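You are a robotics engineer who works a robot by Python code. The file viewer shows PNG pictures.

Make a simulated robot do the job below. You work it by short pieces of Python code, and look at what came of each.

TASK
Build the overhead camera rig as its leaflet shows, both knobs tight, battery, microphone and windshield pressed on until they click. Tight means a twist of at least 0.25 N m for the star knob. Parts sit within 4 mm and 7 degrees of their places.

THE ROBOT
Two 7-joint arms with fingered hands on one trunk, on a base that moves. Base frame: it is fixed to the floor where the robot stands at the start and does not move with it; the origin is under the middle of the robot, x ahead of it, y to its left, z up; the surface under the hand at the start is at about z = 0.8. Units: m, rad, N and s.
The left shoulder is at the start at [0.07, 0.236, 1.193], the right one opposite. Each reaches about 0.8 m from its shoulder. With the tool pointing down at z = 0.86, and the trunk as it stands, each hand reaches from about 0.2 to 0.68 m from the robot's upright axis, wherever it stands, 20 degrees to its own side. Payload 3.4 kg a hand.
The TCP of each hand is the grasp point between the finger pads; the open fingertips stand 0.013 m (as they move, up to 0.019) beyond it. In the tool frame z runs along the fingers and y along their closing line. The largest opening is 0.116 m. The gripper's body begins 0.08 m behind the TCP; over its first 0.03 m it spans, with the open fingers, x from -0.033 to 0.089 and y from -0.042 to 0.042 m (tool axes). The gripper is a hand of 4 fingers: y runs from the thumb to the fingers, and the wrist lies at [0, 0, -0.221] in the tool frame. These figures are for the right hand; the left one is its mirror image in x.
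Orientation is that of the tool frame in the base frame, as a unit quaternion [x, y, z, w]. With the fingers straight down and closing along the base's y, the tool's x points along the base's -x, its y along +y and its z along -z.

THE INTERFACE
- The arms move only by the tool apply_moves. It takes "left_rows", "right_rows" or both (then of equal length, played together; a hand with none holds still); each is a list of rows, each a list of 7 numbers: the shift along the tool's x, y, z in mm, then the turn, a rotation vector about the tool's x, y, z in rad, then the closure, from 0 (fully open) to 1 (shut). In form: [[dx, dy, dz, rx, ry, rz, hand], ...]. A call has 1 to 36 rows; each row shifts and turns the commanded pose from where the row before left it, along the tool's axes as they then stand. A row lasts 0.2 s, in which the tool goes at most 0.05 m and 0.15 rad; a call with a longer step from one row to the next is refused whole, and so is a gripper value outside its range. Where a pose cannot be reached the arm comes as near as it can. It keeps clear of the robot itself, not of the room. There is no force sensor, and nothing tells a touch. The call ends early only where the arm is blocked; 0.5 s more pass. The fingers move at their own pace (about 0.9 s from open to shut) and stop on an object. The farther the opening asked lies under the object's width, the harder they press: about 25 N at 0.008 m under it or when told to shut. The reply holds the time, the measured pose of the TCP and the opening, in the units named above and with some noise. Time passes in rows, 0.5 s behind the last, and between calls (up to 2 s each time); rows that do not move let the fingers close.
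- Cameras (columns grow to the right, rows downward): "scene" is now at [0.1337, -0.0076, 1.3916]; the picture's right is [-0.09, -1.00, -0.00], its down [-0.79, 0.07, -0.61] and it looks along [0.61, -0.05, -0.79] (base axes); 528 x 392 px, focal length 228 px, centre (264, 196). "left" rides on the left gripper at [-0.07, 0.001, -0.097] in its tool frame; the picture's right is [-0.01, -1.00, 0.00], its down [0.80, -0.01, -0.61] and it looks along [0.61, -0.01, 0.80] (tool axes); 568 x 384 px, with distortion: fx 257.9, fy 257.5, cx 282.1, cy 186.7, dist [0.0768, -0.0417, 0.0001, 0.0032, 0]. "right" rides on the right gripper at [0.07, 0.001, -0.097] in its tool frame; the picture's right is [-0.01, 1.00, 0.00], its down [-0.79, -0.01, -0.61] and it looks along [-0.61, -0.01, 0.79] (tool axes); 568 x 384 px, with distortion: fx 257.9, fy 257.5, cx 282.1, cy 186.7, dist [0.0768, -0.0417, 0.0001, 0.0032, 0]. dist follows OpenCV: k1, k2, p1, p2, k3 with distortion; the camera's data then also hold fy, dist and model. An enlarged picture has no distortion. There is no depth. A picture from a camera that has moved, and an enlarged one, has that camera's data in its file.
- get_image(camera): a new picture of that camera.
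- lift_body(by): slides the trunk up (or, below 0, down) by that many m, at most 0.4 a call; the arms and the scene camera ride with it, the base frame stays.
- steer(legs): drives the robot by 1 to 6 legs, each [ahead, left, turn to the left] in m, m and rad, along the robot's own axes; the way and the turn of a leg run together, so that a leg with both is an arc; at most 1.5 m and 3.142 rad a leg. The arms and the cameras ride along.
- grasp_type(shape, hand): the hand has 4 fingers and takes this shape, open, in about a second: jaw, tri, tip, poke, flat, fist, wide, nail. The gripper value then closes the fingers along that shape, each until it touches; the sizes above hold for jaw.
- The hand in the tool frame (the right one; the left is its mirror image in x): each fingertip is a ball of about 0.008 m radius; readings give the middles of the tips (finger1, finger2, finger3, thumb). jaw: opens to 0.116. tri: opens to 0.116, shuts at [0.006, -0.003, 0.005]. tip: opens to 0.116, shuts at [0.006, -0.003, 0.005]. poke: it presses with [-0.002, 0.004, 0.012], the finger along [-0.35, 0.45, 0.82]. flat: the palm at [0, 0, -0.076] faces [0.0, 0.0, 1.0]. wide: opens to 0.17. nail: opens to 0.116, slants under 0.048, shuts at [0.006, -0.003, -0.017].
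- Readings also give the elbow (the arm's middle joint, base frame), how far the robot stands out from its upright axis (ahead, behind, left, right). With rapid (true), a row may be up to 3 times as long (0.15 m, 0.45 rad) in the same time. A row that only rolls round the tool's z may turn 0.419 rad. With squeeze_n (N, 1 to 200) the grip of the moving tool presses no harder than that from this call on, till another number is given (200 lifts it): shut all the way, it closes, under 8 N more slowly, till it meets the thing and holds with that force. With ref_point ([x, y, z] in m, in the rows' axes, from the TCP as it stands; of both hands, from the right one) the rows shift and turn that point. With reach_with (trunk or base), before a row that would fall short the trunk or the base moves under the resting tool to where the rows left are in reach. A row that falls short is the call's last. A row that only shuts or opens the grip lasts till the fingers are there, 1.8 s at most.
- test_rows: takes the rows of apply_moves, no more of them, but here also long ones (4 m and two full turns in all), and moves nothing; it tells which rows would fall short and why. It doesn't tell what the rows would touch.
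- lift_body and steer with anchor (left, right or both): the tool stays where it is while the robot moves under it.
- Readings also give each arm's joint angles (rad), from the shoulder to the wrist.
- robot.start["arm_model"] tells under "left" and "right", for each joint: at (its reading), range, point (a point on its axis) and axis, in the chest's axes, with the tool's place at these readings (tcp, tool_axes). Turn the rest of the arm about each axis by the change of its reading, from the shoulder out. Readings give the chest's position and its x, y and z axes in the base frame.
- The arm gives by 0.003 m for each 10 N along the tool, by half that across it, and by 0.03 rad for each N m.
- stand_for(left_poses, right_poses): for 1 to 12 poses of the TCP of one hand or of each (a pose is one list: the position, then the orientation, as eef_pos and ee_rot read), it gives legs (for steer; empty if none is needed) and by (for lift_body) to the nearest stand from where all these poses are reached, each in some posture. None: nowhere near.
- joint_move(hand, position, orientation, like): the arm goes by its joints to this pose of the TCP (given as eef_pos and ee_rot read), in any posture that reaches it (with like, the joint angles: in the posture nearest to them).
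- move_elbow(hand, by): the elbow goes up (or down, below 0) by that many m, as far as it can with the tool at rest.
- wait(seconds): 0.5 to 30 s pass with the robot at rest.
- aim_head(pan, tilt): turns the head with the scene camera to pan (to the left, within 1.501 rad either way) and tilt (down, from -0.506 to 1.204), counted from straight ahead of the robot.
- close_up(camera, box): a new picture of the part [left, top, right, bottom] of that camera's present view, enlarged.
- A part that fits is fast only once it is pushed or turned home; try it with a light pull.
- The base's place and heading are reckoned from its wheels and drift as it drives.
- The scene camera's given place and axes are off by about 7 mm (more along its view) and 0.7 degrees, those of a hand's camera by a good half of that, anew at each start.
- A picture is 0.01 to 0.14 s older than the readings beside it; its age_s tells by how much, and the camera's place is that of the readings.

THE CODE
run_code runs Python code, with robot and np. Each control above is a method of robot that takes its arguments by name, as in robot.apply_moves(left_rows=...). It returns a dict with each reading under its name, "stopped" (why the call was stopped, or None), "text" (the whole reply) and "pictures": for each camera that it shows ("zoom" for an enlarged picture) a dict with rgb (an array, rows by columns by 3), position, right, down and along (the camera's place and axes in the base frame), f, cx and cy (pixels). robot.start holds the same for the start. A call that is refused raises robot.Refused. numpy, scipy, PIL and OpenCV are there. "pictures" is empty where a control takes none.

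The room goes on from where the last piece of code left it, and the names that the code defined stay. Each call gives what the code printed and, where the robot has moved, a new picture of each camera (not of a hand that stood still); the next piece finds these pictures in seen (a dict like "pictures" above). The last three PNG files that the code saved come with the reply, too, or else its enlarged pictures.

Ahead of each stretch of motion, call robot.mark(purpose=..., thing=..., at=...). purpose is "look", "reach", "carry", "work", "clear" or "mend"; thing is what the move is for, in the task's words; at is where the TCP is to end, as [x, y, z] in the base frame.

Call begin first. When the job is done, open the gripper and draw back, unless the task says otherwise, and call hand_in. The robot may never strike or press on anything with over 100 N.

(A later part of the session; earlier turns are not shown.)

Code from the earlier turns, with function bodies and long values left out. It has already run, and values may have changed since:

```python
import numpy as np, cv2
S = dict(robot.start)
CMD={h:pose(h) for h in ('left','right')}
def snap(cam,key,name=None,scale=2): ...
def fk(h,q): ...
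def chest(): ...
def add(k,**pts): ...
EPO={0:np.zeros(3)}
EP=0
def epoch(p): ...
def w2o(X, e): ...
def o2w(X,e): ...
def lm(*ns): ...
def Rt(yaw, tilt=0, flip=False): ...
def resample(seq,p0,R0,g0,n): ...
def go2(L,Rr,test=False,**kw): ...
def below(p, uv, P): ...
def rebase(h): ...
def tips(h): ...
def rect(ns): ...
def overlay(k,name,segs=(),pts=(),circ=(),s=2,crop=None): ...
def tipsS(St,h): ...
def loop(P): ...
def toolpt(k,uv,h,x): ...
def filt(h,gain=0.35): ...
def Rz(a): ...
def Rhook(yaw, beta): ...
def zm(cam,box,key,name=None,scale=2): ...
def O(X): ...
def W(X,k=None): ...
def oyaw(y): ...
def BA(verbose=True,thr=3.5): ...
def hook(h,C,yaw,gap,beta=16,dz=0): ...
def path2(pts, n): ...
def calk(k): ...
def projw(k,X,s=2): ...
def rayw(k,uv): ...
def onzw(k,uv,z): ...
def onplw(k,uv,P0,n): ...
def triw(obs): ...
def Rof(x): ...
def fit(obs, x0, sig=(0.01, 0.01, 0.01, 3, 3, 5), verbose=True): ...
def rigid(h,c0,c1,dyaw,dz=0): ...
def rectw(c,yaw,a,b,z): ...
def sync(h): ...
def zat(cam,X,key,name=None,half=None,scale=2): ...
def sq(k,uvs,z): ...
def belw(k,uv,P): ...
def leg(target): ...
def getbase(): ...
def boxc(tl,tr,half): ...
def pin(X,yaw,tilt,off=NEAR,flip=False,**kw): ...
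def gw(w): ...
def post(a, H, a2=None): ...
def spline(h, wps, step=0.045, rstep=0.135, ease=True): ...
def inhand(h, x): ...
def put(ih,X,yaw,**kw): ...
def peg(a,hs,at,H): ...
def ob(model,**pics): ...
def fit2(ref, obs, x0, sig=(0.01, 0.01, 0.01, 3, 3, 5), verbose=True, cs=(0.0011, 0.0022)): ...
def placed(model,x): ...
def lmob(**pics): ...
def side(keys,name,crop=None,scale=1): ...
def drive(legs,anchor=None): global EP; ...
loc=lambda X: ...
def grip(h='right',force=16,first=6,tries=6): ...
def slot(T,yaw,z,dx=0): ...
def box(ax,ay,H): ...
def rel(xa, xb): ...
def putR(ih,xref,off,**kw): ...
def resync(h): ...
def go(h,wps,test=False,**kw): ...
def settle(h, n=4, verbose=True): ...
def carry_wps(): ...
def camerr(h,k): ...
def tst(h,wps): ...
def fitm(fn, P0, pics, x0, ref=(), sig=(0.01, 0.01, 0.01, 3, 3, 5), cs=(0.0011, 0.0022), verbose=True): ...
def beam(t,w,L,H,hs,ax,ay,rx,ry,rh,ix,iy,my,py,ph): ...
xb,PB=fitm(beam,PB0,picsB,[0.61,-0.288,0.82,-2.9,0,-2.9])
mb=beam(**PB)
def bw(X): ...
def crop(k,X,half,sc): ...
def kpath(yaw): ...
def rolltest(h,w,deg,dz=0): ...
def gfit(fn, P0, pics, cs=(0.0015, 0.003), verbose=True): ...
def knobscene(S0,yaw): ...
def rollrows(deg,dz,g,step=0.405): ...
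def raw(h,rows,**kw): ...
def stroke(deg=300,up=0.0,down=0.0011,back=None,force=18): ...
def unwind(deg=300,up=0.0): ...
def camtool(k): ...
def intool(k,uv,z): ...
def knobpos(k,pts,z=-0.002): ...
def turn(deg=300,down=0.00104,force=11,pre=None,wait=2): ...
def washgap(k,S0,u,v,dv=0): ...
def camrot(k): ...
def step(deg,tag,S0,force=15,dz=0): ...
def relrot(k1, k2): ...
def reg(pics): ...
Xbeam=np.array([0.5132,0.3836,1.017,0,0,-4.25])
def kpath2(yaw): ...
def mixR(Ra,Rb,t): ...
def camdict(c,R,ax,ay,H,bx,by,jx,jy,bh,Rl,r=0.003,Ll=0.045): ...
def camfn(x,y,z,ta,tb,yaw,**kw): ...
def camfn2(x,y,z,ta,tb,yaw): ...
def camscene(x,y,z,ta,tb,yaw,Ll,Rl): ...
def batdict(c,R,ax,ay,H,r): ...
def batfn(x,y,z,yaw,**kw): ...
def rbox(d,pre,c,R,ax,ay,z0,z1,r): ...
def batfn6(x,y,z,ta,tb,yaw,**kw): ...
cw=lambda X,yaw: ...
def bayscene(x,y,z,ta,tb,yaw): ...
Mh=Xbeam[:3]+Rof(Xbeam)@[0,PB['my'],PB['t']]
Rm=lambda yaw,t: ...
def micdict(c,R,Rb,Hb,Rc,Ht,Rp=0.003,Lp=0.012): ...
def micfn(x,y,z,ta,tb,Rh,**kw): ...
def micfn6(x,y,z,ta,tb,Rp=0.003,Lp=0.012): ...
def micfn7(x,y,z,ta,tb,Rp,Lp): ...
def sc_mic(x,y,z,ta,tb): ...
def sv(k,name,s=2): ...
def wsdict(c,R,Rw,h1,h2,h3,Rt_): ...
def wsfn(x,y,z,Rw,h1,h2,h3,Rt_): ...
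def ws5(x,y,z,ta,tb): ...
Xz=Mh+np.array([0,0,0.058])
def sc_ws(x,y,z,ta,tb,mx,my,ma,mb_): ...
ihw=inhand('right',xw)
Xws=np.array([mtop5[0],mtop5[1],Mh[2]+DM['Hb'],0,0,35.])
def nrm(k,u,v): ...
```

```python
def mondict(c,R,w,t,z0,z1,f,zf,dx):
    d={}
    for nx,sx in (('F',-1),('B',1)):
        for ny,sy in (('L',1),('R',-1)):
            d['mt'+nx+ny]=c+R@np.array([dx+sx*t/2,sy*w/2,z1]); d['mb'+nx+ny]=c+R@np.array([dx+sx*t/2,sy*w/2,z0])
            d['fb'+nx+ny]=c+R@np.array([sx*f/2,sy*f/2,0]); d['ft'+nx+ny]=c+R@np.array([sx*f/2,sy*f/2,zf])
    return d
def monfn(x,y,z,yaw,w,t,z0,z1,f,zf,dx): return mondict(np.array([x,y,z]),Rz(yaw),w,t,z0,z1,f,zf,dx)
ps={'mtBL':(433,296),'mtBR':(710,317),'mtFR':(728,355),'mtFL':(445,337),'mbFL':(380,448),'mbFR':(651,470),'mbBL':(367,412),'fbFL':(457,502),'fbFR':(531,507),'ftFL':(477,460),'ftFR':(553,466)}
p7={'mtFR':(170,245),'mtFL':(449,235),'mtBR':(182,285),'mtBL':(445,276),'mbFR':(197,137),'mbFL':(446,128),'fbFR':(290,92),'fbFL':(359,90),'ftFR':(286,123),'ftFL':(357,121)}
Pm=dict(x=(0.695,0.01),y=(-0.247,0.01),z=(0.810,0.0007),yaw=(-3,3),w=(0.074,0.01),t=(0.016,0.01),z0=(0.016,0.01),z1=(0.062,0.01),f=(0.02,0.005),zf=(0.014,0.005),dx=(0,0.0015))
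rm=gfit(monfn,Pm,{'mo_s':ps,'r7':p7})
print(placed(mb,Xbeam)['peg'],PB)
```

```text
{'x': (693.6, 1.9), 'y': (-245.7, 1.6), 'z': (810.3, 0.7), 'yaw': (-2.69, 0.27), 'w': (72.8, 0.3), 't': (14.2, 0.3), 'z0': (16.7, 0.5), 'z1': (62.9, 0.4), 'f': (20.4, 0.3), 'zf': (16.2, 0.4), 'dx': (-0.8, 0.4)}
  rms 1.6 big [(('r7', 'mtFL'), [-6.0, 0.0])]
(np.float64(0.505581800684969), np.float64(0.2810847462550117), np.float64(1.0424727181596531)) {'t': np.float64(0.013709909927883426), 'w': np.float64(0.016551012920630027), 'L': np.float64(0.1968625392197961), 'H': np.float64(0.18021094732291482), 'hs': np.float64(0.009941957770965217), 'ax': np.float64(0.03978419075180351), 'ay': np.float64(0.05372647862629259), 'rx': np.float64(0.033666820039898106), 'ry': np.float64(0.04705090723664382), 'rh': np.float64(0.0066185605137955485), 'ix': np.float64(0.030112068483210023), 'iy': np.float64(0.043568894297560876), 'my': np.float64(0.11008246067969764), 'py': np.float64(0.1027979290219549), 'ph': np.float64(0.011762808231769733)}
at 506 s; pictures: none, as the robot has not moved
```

```python
OFF4=np.array([0,0,0.0045])
Xmo=np.array([0.6945,-0.2465,0.810]); ymo=-2.8
p0,R0=CMD['right']
g0=gw(0.05); g1=gw(0.046)
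hov=pin(Xmo+[0,0,0.105],ymo+90,0,OFF4,g=g1)
wps=[dict(p=p0+[0,0,0.04],R=R0,g=g0),dict(p=O([0.537,0.465,1.18]),R=Rt(oyaw(37),29),g=g0),dict(p=O([0.55,0.30,1.19]),R=Rt(oyaw(48),22),g=g1),
     dict(p=O([0.59,0.05,1.13]),R=Rt(oyaw(64),12),g=g1),dict(p=O([0.67,-0.19,1.0]),R=Rt(oyaw(82),3),g=g1),hov]
path=spline('right',wps)
print(len(path), [np.round(W(w['p']),3).tolist() for w in path])
ok=go('right',path+[pin(Xmo+[0,0,0.07],ymo+90,0,OFF4),pin(Xmo+[0,0,0.043],ymo+90,0,OFF4)],test=True)
if ok:
    robot.mark(purpose="clear",thing="windshield",at=[float(v) for v in wps[1]['p']])
    go('right',[dict(p=putR(ihw,Xws,[0,0,0])['p'],g=g0,gnow=True,n=1),dict(n=2)])
    wps[0]['p']=CMD['right'][0]+[0,0,0.04]
    path=spline('right',wps)
    robot.mark(purpose="reach",thing="monitor",at=[float(v) for v in pin(Xmo+[0,0,0.043],ymo+90,0,OFF4)['p']])
    go('right',path)
    zat('right',Xmo+[0,0,0.035],'mo_r','mo_r.png',half=130); zat('scene',Xmo+[0,0,0.05],'mo_s2','mo_s2.png',half=44); zat('left',Xz-[0,0,0.025],'wz_l','wz_l.png',half=55)
    print(camerr('right','mo_r')*1000)
```

```text
23 [[0.535, 0.503, 1.118], [0.535, 0.498, 1.152], [0.537, 0.465, 1.18], [0.539, 0.428, 1.185], [0.542, 0.385, 1.188], [0.546, 0.34, 1.19], [0.55, 0.297, 1.19], [0.555, 0.256, 1.187], [0.56, 0.215, 1.18], [0.567, 0.174, 1.17], [0.574, 0.133, 1.158], [0.581, 0.093, 1.145], [0.589, 0.055, 1.132], [0.598, 0.017, 1.118], [0.609, -0.022, 1.103], [0.621, -0.06, 1.085], [0.634, -0.097, 1.066], [0.647, -0.132, 1.045], [0.66, -0.164, 1.022], [0.671, -0.193, 0.997], [0.682, -0.218, 0.966], [0.69, -0.237, 0.936], [0.694, -0.246, 0.92]]
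25 every row is in reach
right pos [0.5353 0.5007 1.0982] err mm [-0.9 -0.7  1.3] rot err deg [0.05 0.12 0.17] w 0.0509 q [1.667, 0.077, -1.389, 1.129, -2.018, 1.506, 2.604]
right pos [ 0.6888 -0.2478  0.9186] err mm [-2.   0.8 -0.9] rot err deg [0.09 0.24 0.08] w 0.0464 q [1.159, 1.646, -1.386, 1.138, -1.445, 1.381, 0.147]
[0.2363 2.0706 0.1   ]
at 513 s; pictures: scene, right, mo_r.png, mo_s2.png, wz_l.png
```

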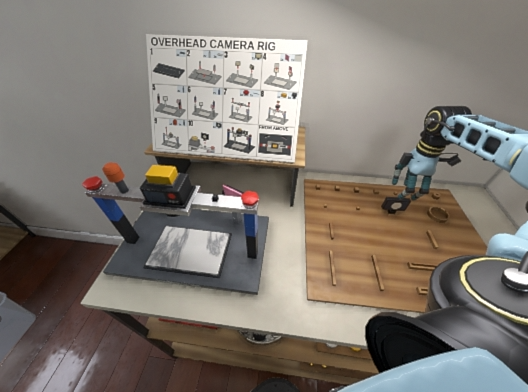

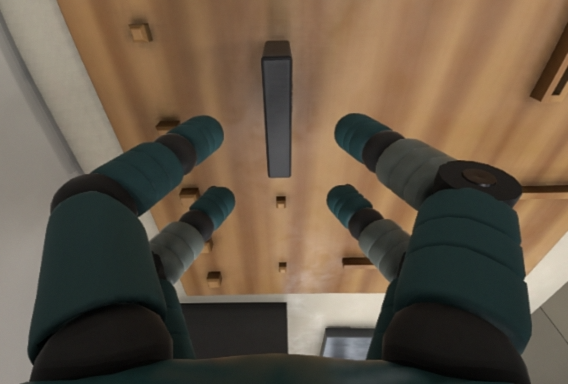

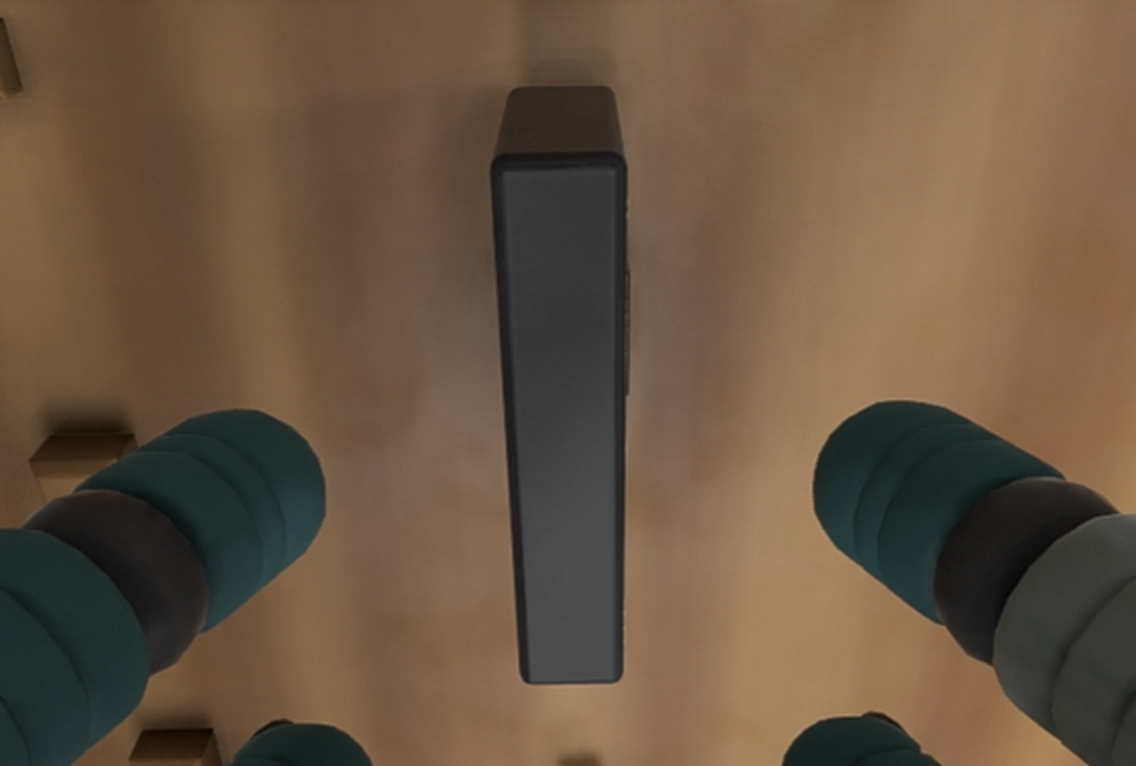

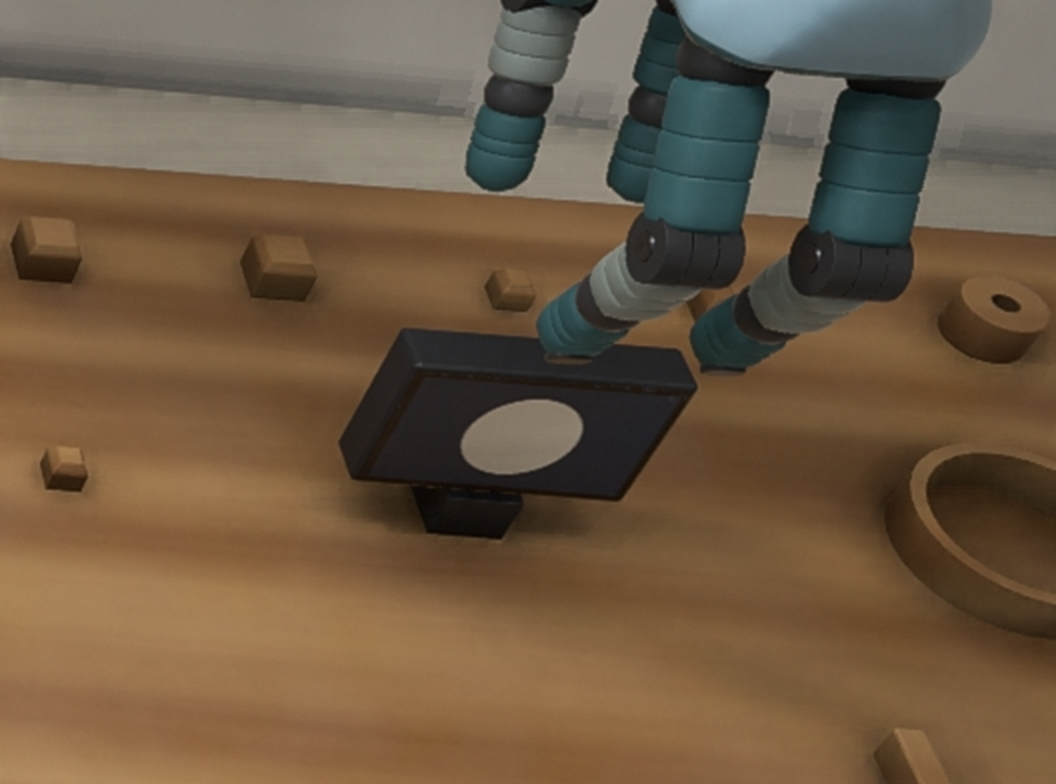

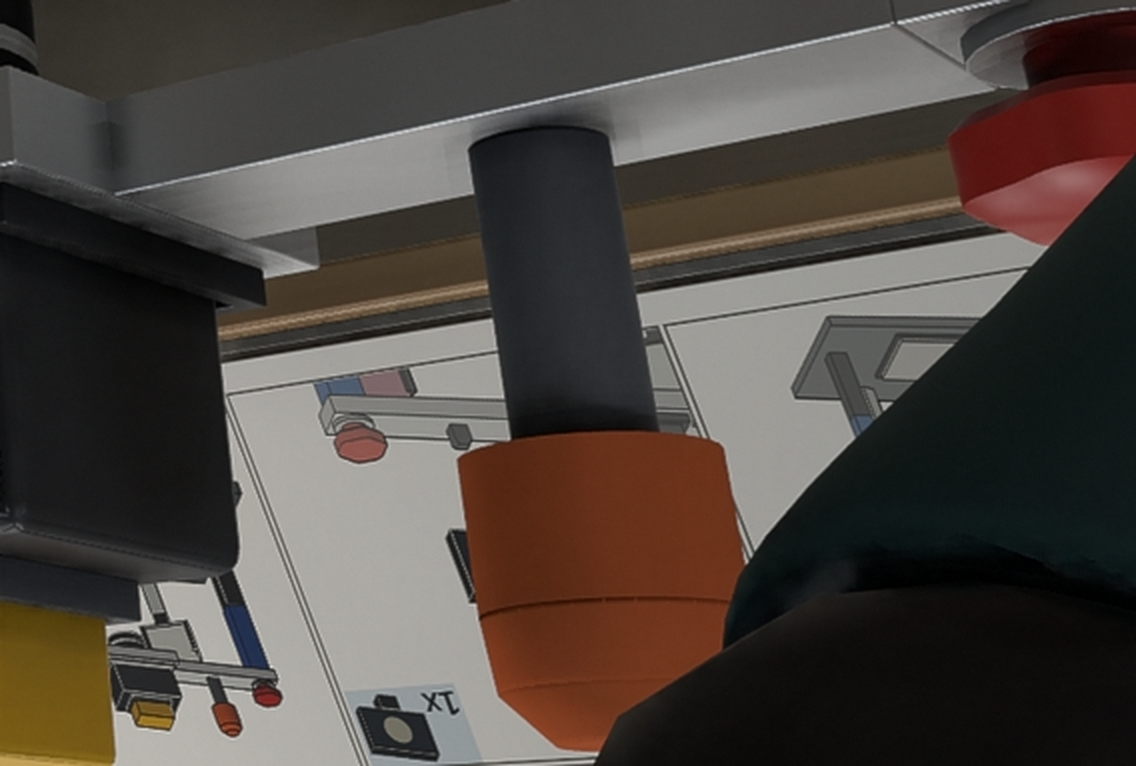

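```python
pr={'mtBR':(490,154),'mtFR':(627,152),'mtBL':(521,684),'mtFL':(624,683),'mbBR':(511,87),'mbFR':(613,86)}
ps2={'mtBL':(402,328),'mtBR':(680,349),'mtFR':(698,386),'mtFL':(414,369),'mbFL':(351,479),'mbFR':(621,501),'mbBL':(338,443),'fbFL':(428,533),'fbFR':(502,538),'ftFL':(447,491),'ftFR':(523,497)}
Pm['dx']=(0,0.0008)
rm=gfit(monfn,Pm,{'mo_s':ps,'mo_s2':ps2,'r7':p7,'mo_r':pr})
DMo={k:rm[k] for k in ['w','t','z0','z1','f','zf','dx']}
def mon6(x,y,z,ta,tb,yaw): return mondict(np.array([x,y,z]),Rof(np.array([0,0,0,ta,tb,yaw])),**DMo)
r6=gfit(mon6,dict(x=(0.695,0.01),y=(-0.247,0.01),z=(0.810,0.002),ta=(0,0.3),tb=(0,0.3),yaw=(-3,3)),{'mo_r':pr},cs=(1e-5,1e-5))
print(camerr('right','mo_r'), np.degrees(EPO[EP][2]))
```

```text
{'x': (695.0, 1.2), 'y': (-246.5, 1.0), 'z': (810.4, 0.6), 'yaw': (-2.67, 0.16), 'w': (72.9, 0.2), 't': (14.8, 0.2), 'z0': (16.8, 0.4), 'z1': (63.0, 0.3), 'f': (20.4, 0.2), 'zf': (16.4, 0.3), 'dx': (-0.9, 0.3)}
  rms 1.6 big [(('r7', 'mtFL'), [-6.0, -1.0])]
{'x': (695.8, 0.2), 'y': (-246.7, 0.2), 'z': (811.2, 0.4), 'ta': (0.12, 0.19), 'tb': (0.01, 0.21), 'yaw': (-2.8, 0.18)}
  rms 1.5 big []
[0.0002 0.0021 0.0001] 0.35991909507930997
at 513 s; pictures: none, as the robot has not moved
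```

```python
Xmo=np.array([0.6947,-0.2480,0.810]); ymo=-2.8
gp=pin(Xmo+[0,0,0.044],ymo+90,0,OFF4,g=gw(0.034))
go('right',spline('right',[gp],step=0.025))
grip('right',20,first=3)
zat('right',Xmo+[0,0,0.04],'mo_r1','mo_r1.png',half=170); zat('scene',Xmo+[0,0,0.04],'mo_s3','mo_s3.png',half=44)
```

```text
right pos [ 0.6897 -0.2483  0.8583] err mm [-1.3  1.8 -0.2] rot err deg [ 0.17  0.32 -0.08] w 0.0346 q [1.054, 1.571, -1.475, 1.052, -1.349, 1.211, 0.105]
right pos [ 0.6896 -0.2483  0.8578] err mm [-1.4  1.8 -0.7] rot err deg [0.17 0.16 0.08] w 0.014 q [1.052, 1.573, -1.477, 1.056, -1.347, 1.208, 0.106]
grip after 1 [[0.0195, 0.0137, 0.004], [-0.0192, 0.0153, 0.0038], [-0.0191, -0.0118, 0.0044], [0.0196, -0.0123, 0.0028]]
at 517 s; pictures: scene, right, mo_r1.png, mo_s3.png
```

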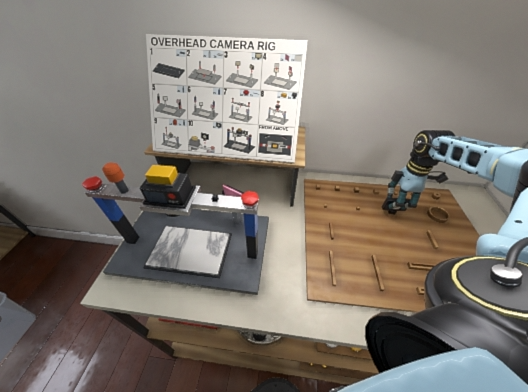

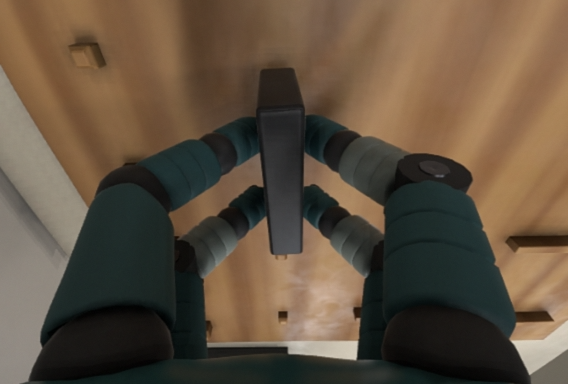

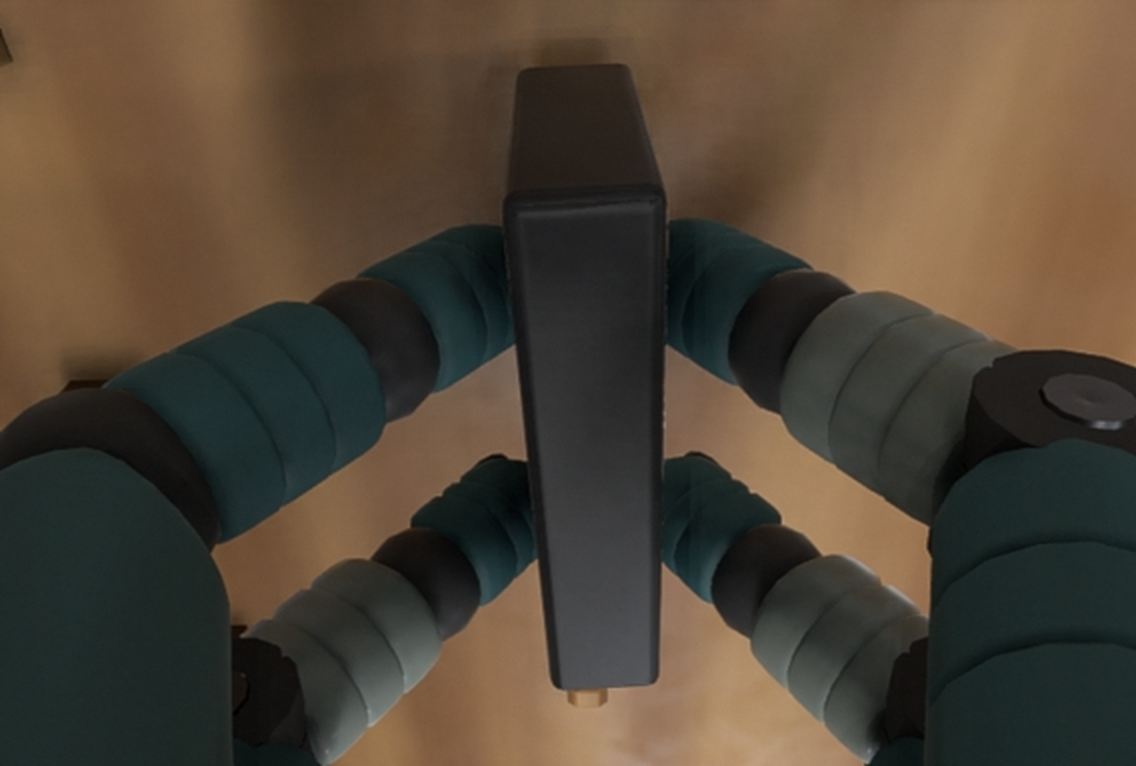

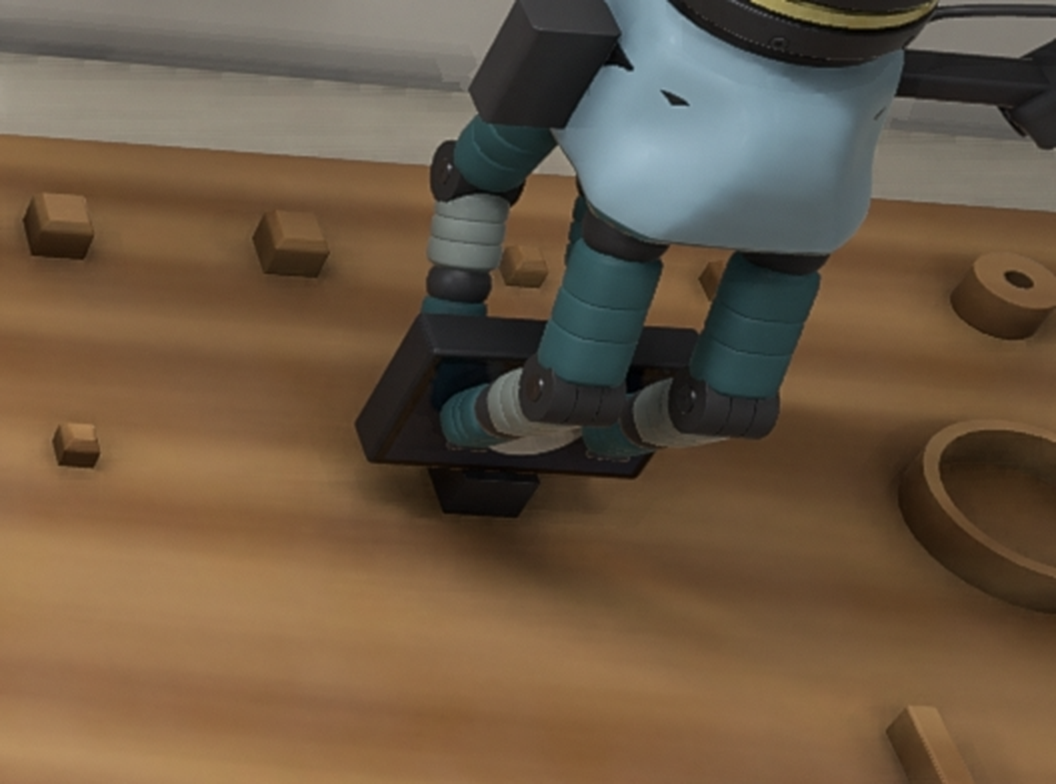

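```python
p,R=CMD['right']
robot.mark(purpose="carry",thing="monitor",at=[float(v) for v in p+[0,0,0.04]])
go('right',[dict(p=p+[0,0,0.006],n=1),dict(p=p+[0,0,0.014],n=1),dict(p=p+[0,0,0.026],n=1),dict(p=p+[0,0,0.04],n=1)])
zat('right',Xmo+[0,0,0.08],'mo_r2','mo_r2.png',half=170); zat('scene',Xmo+[0,0,0.055],'mo_s4','mo_s4.png',half=44)
print(camerr('right','mo_r2')*1000,S['right_fingertips'])
```

```text
right pos [ 0.6916 -0.2507  0.8983] err mm [ 0.6 -0.6 -0.2] rot err deg [ 0.17  0.16 -0.  ] w 0.014 q [1.101, 1.623, -1.4, 1.105, -1.408, 1.318, 0.127]
[ 0.3457  0.3718 -0.4   ] [[0.0195, 0.0137, 0.004], [-0.0192, 0.0153, 0.0038], [-0.0191, -0.0118, 0.0044], [0.0196, -0.0123, 0.0028]]
at 518 s; pictures: scene, right, mo_r2.png, mo_s4.png
```

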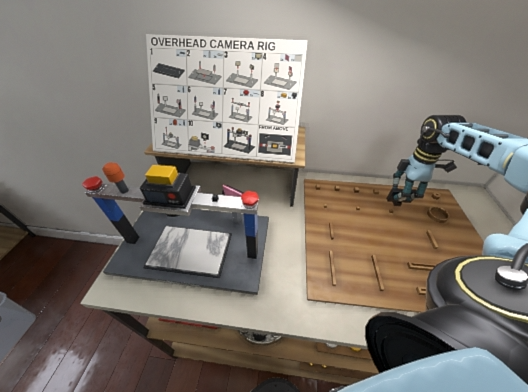

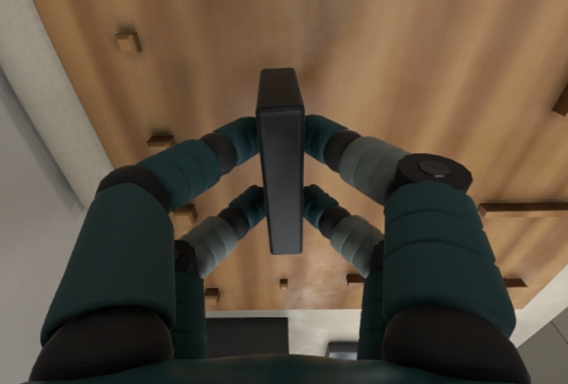

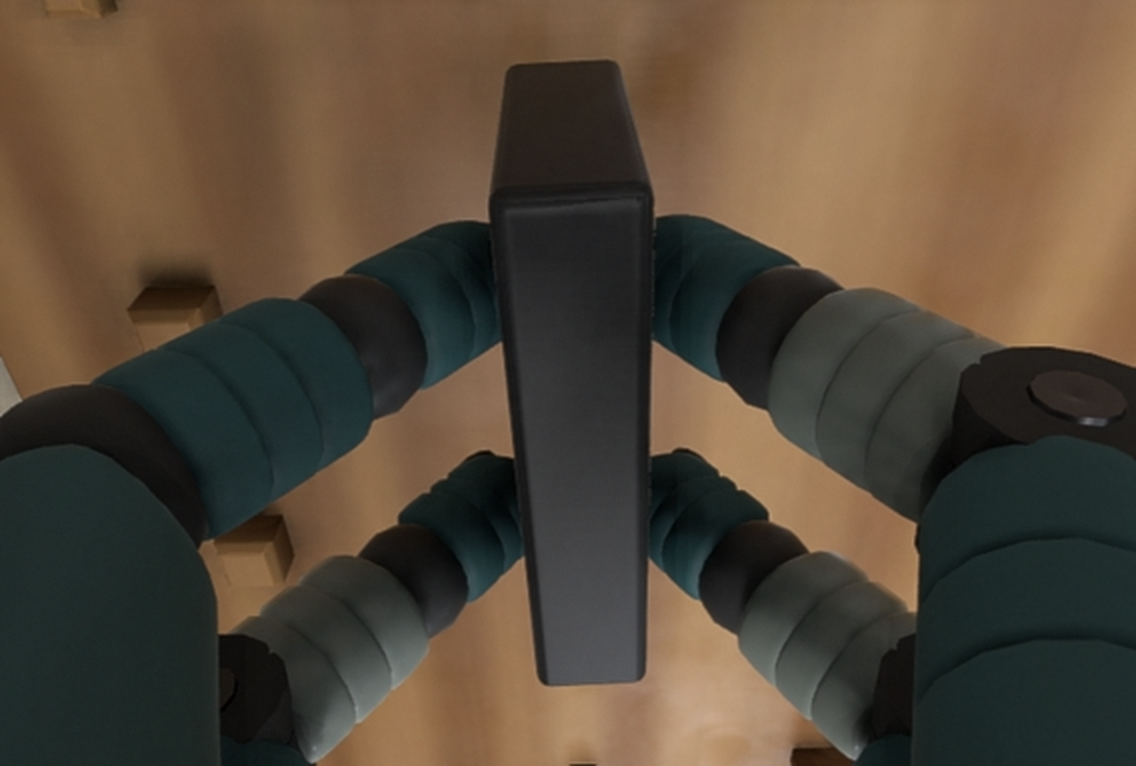

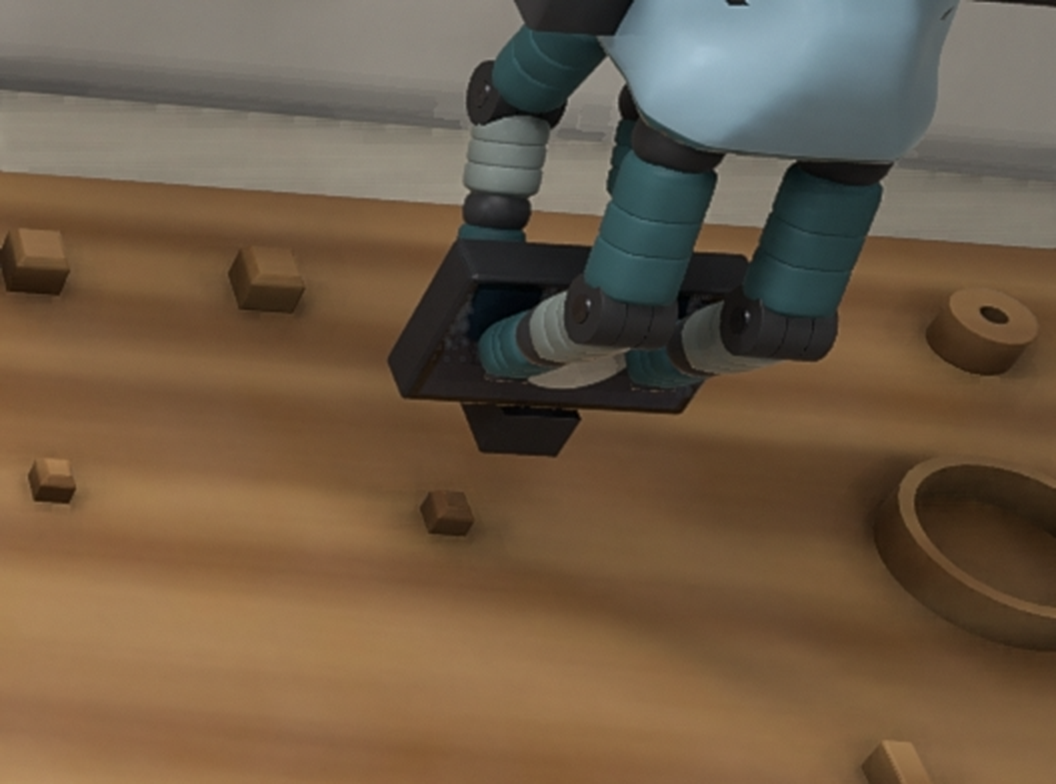

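```python
pr={'mtBR':(488,187),'mtFR':(653,181),'mtBL':(539,687),'mtFL':(646,683),'mbBR':(507,64),'mbFR':(617,59)}
r7=gfit(mon6,dict(x=(0.695,0.01),y=(-0.247,0.01),z=(0.850,0.003),ta=(0,1),tb=(0,2),yaw=(-3,3)),{'mo_r2':pr},cs=(1e-5,1e-5))
ce=camerr('right','mo_r2')
xmo=np.array([r7['x']-ce[0],r7['y']-ce[1],r7['z']-ce[2],r7['ta'],r7['tb'],r7['yaw']])
ihm=inhand('right',xmo); print(ihm)
Pg=np.array(placed(mb,Xbeam)['peg'],float)
Xmt=np.array([Pg[0],Pg[1],Mh[2],0,0,Xbeam[5]])
hov=putR(ihm,Xmt,[0,0,0.021]); print(W(hov['p']))
R0=CMD['right'][1]
wps=[dict(p=O([0.675,-0.21,0.98]),R=R0),dict(p=O([0.59,-0.02,1.12]),R=hov['R']),dict(p=O([0.52,0.19,1.155]),R=hov['R']),dict(p=hov['p']+[0,-0.008,0.028],R=hov['R']),hov]
path=spline('right',wps); print(len(path),[np.round(W(w['p']),3).tolist() for w in path])
go('right',path+[putR(ihm,Xmt,[0,0,-0.003])],test=True)
zat('scene',Pg,'pg_s','pg_s.png',half=44); zat('left',Pg,'pg_l','pg_l.png',half=47)
```

```text
{'x': (695.3, 0.3), 'y': (-248.4, 0.3), 'z': (851.6, 0.3), 'ta': (-0.03, 0.21), 'tb': (-1.36, 0.27), 'yaw': (-1.56, 0.18)}
  rms 1.3 big []
(array([ 0.0007, -0.0003,  0.0465]), array([[-0.0215, -0.9998,  0.0007],
       [-0.9995,  0.0216,  0.0238],
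       [-0.0238, -0.0001, -0.9997]]))
[0.5064 0.2817 1.0982]
18 [[0.691, -0.242, 0.917], [0.684, -0.228, 0.949], [0.674, -0.208, 0.982], [0.662, -0.184, 1.011], [0.649, -0.156, 1.039], [0.634, -0.124, 1.066], [0.619, -0.09, 1.088], [0.604, -0.055, 1.107], [0.59, -0.02, 1.12], [0.576, 0.016, 1.13], [0.562, 0.054, 1.139], [0.547, 0.094, 1.146], [0.534, 0.134, 1.152], [0.524, 0.173, 1.155], [0.515, 0.215, 1.152], [0.508, 0.258, 1.138], [0.506, 0.278, 1.118], [0.506, 0.282, 1.098]]
19 every row is in reach
at 518 s; pictures: scene, pg_s.png, pg_l.png
```

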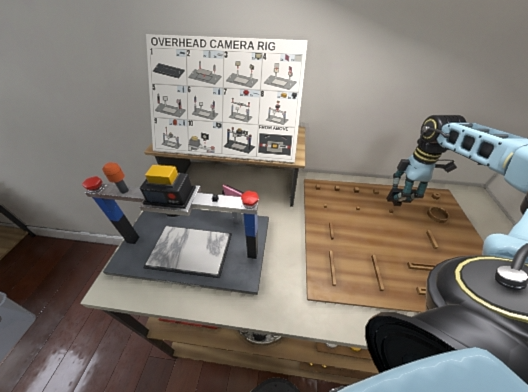

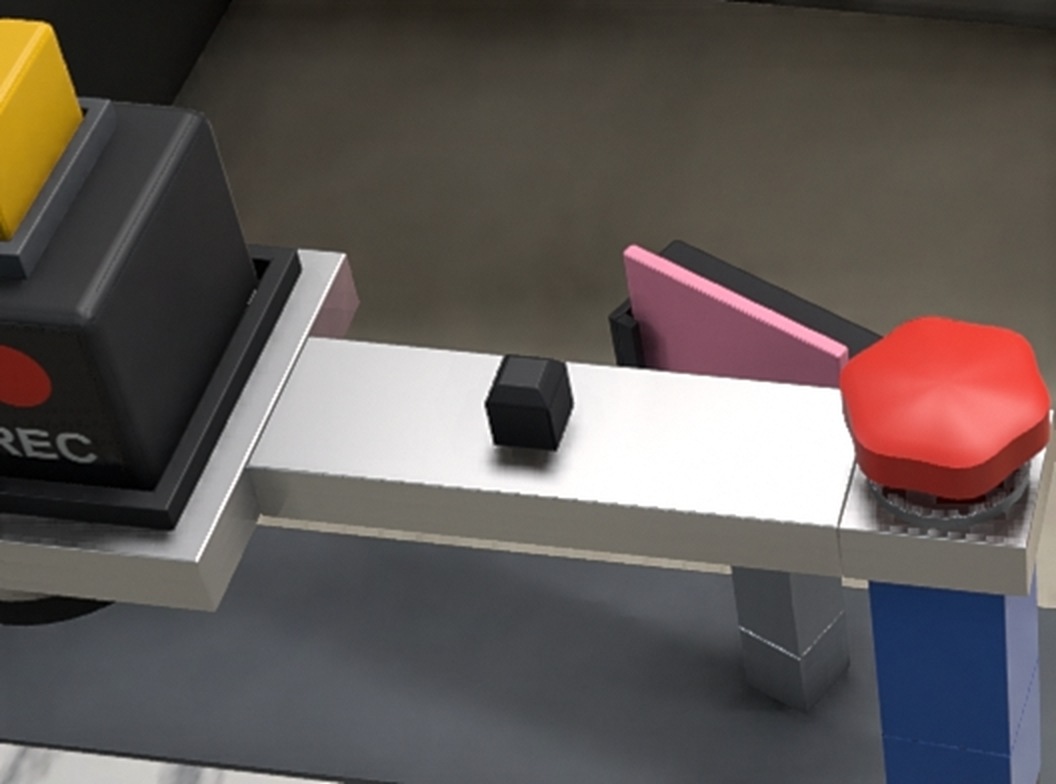

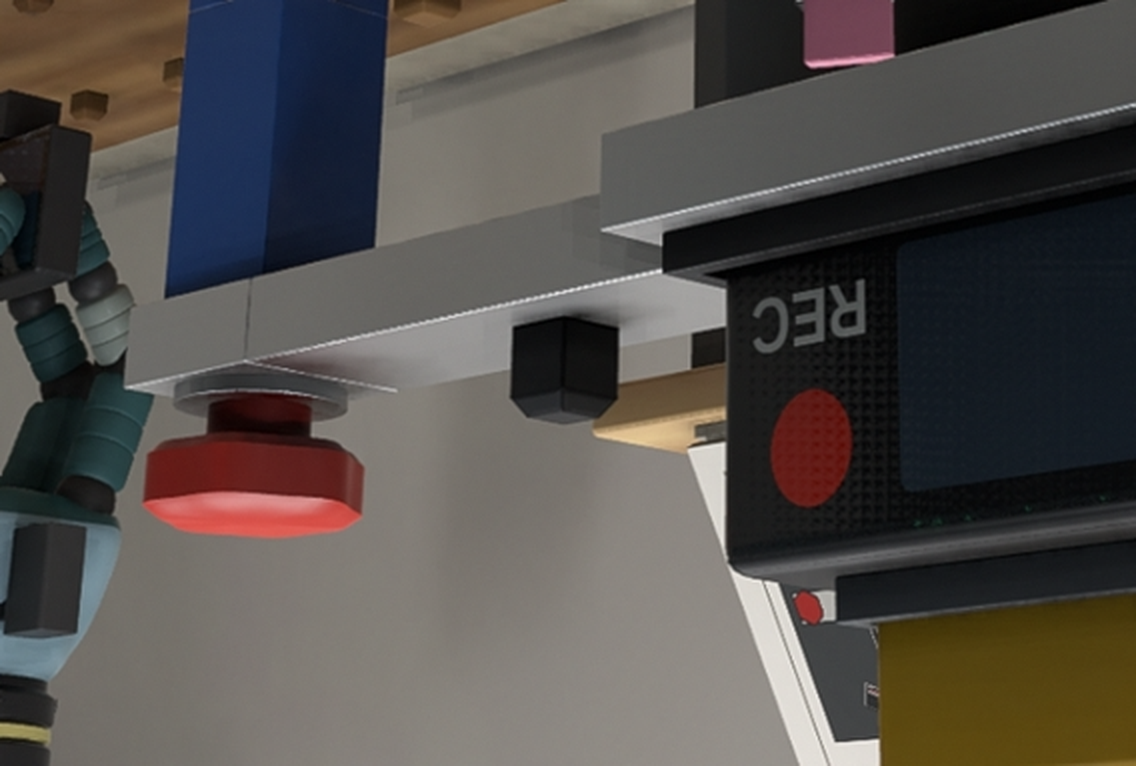

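```python
robot.mark(purpose="carry",thing="monitor",at=[float(v) for v in putR(ihm,Xmt,[0,0,0])['p']])
go('right',path)
Xz=Pg+[0,0,0.018]
zat('scene',Xz,'np_s','np_s.png',half=44); zat('left',Xz,'np_l','np_l.png',half=47); zat('right',Xz+[0,0,0.02],'np_r','np_r.png',half=200)
print(S['right_fingertips'])
```

```text
right pos [0.5026 0.2795 1.0985] err mm [-3.5 -1.3  0.3] rot err deg [0.23 0.33 0.09] w 0.014 q [1.874, 0.674, -1.573, 1.649, -1.292, 1.731, 1.71]
[[0.0186, 0.0127, 0.0044], [-0.0185, 0.0142, 0.0041], [-0.0191, -0.0118, 0.0044], [0.0182, -0.012, 0.0026]]
at 524 s; pictures: scene, right, np_s.png, np_l.png, np_r.png
```

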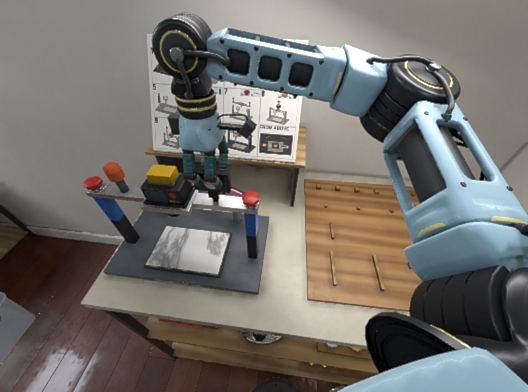

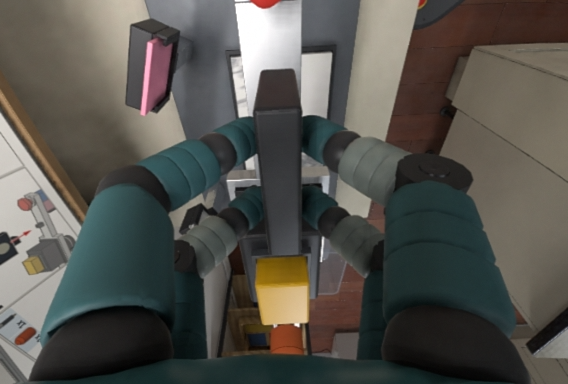

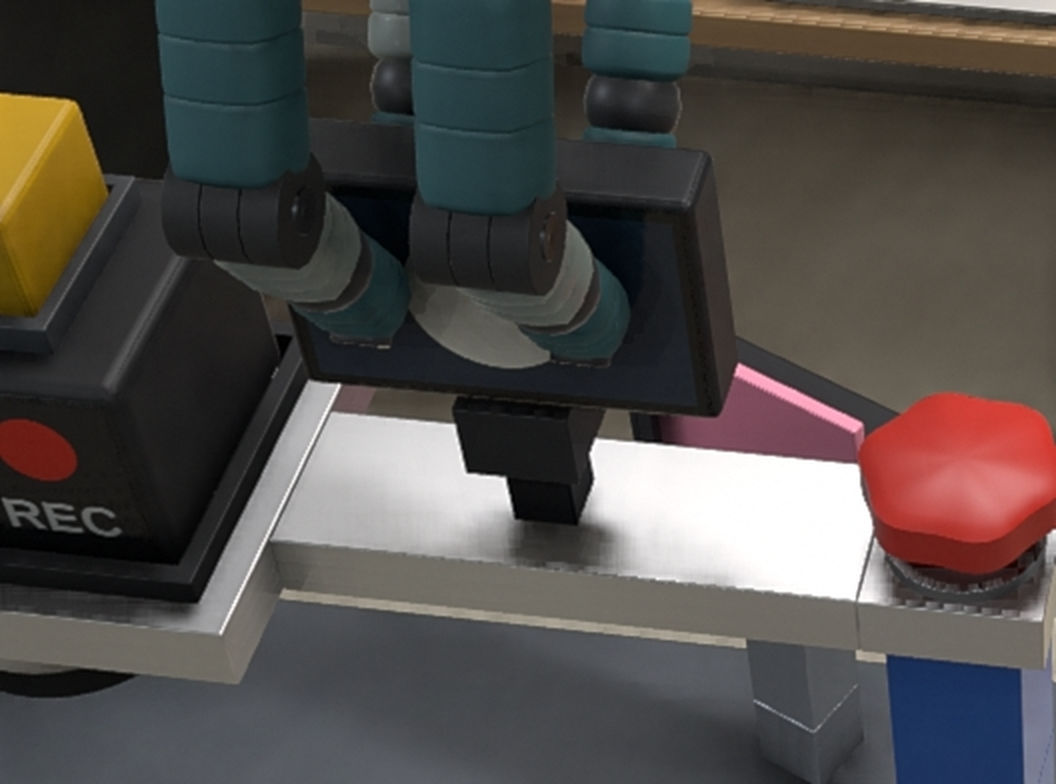

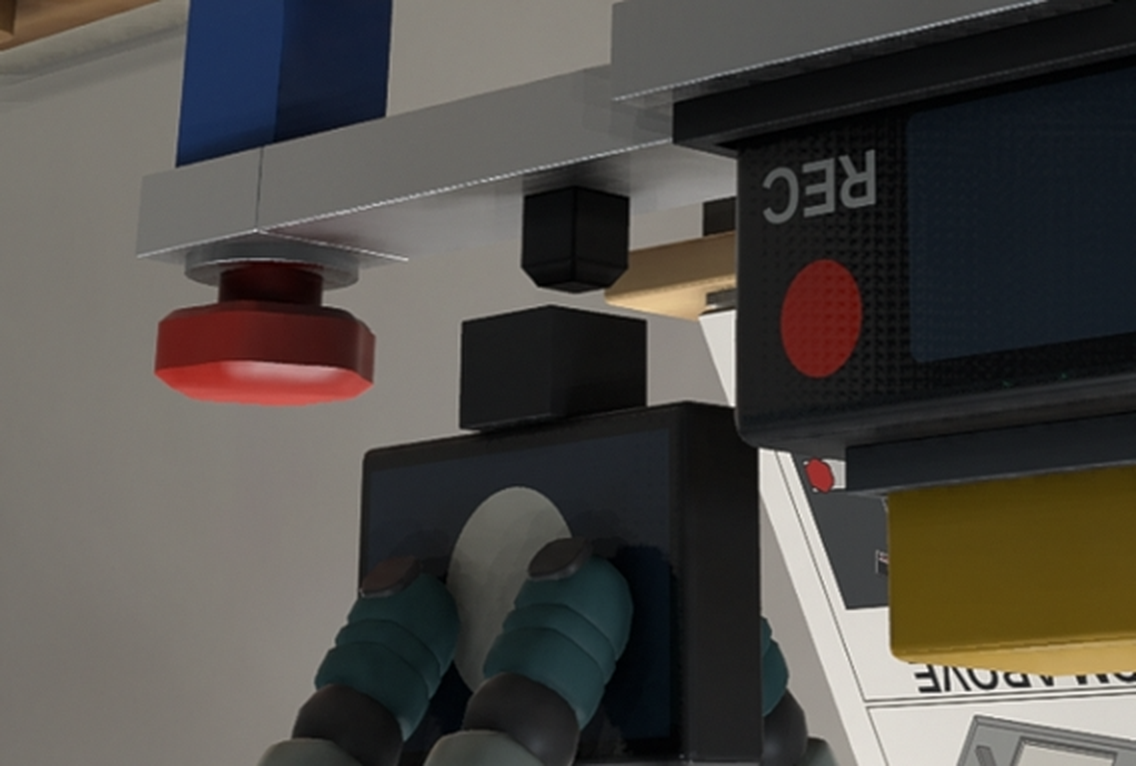

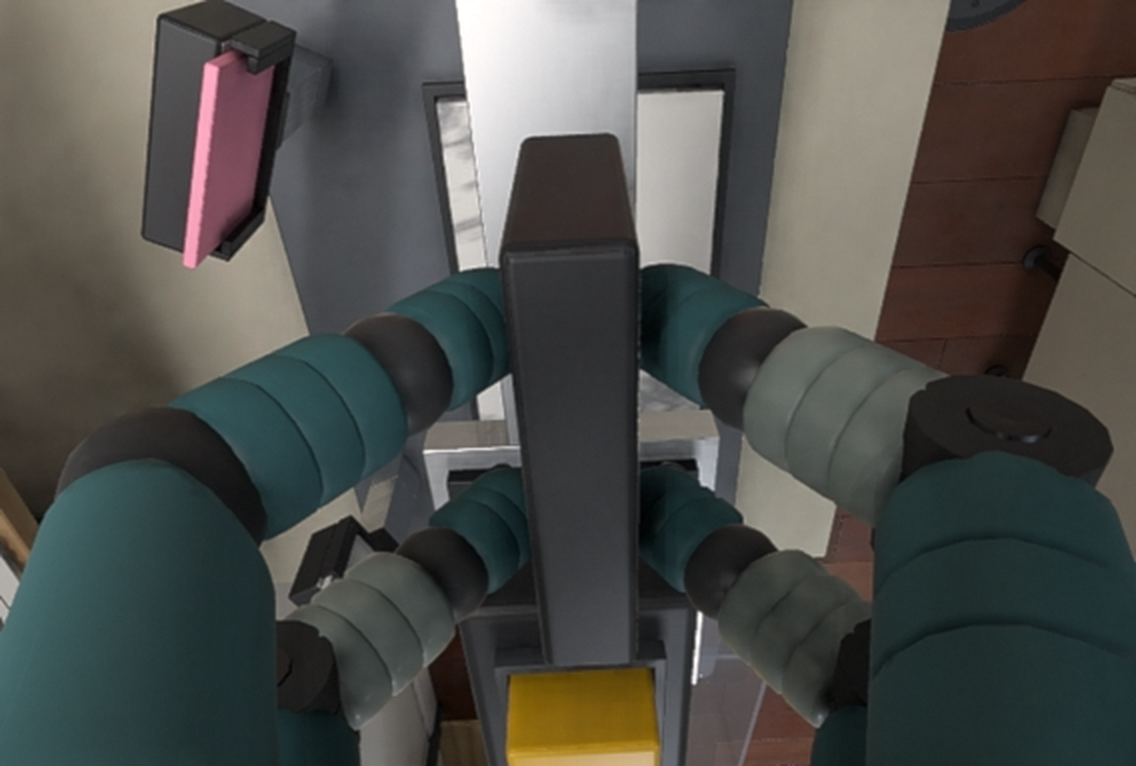

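```python
def sc_mon(x,y,z,ta,tb,yaw,px,py,pw,ph):
    d={k:np.array(v,float) for k,v in placed(mb,Xbeam).items()}
    Rb=Rz(Xbeam[5]); c=np.array([px,py,Mh[2]])
    for nx,sx in (('F',-1),('B',1)):
        for ny,sy in (('L',1),('R',-1)):
            d['p'+nx+ny]=c+Rb@np.array([sx*pw/2,sy*pw/2,0]); d['q'+nx+ny]=c+Rb@np.array([sx*pw/2,sy*pw/2,ph])
    d['edgeF']=('cyl',d['sRF'],d['sLF'],1e-5); d['edgeB']=('cyl',d['sRB'],d['sLB'],1e-5)
    d.update(mon6(x,y,z,ta,tb,yaw)); return d
ps={'pFL':(515,518),'pFR':(578,523),'sRF':(859,601),'sRFb':(857,648),'eRF':(1048,617),'cFR':(222,632),'cFRb':(236,684),
    'fbFL':(467,472),'fbFR':(575,480),'ftFL':(454,404),'ftFR':(570,411),'mbFL':(305,379),'mbFR':(717,417),'mbBR':(738,360),'mtFR':(690,205),'mtBR':(711,150)}
pl={'pFR':(524,196),'pFL':(575,186),'pBL':(629,195),'qFR':(522,267),'qFL':(575,259),'qBL':(628,265),'fbFR':(462,321),'fbFL':(552,305),'fbBL':(647,320),'ftFR':(460,428),'ftFL':(550,417),
    'mbFR':(364,450),'mbFL':(682,401),'sRF':(259,231),'sRFb':(261,147),'eRF':(136,256),'eRFb':(143,176),'sRB':(408,259),'cFR':(612,99)}
pr={'mtBR':(500,243),'mtFR':(637,239),'mbBR':(522,137),'mbFR':(615,133),'mtBL':(541,666),'mtFL':(634,663),'edgeB':[(456,2),(486,260)],'edgeF':[(636,2),(636,200)]}
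P0=dict(x=(Pg[0],0.01),y=(Pg[1],0.01),z=(1.052,0.01),ta=(0,3),tb=(0,3),yaw=(-4,3),px=(Pg[0],0.001),py=(Pg[1],0.001),pw=(0.011,0.003),ph=(0.009,0.003))
r8=gfit(sc_mon,P0,{'np_s':ps,'np_l':pl,'np_r':pr})
```

```text
{'x': (502.8, 0.2), 'y': (280.3, 0.2), 'z': (1050.0, 0.1), 'ta': (-0.2, 0.14), 'tb': (1.41, 0.23), 'yaw': (-3.86, 0.17), 'px': (505.8, 0.2), 'py': (280.7, 0.2), 'pw': (11.7, 0.2), 'ph': (11.1, 0.2)}
  rms 1.8 big [(('np_s', 'sRFb'), [6.0, 0.0]), (('np_s', 'eRF'), [-5.0, 1.0]), (('np_s', 'fbFR'), [4.0, 1.0]), (('np_s', 'ftFR'), [-4.0, 2.0]), (('np_r', 'mtBL'), [4.0, -0.0])]
at 524 s; pictures: none, as the robot has not moved
```

```python
xmo=np.array([r8[k] for k in ['x','y','z','ta','tb','yaw']])
ihm=inhand('right',xmo); Xmt=np.array([r8['px'],r8['py'],Mh[2],0,0,Xbeam[5]])
go('right',[putR(ihm,Xmt,[0,0,0.0148],n=3)])
zat('scene',Xz,'nq_s','nq_s.png',half=44); zat('left',Xz,'nq_l','nq_l.png',half=47); zat('right',Xz+[0,0,0.02],'nq_r','nq_r.png',half=200)
```

```text
right pos [0.506  0.2794 1.0947] err mm [-2.  -1.6  0.9] rot err deg [0.11 0.11 0.07] w 0.014 q [1.874, 0.677, -1.58, 1.667, -1.316, 1.721, 1.726]
at 525 s; pictures: scene, right, nq_s.png, nq_l.png, nq_r.png
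```

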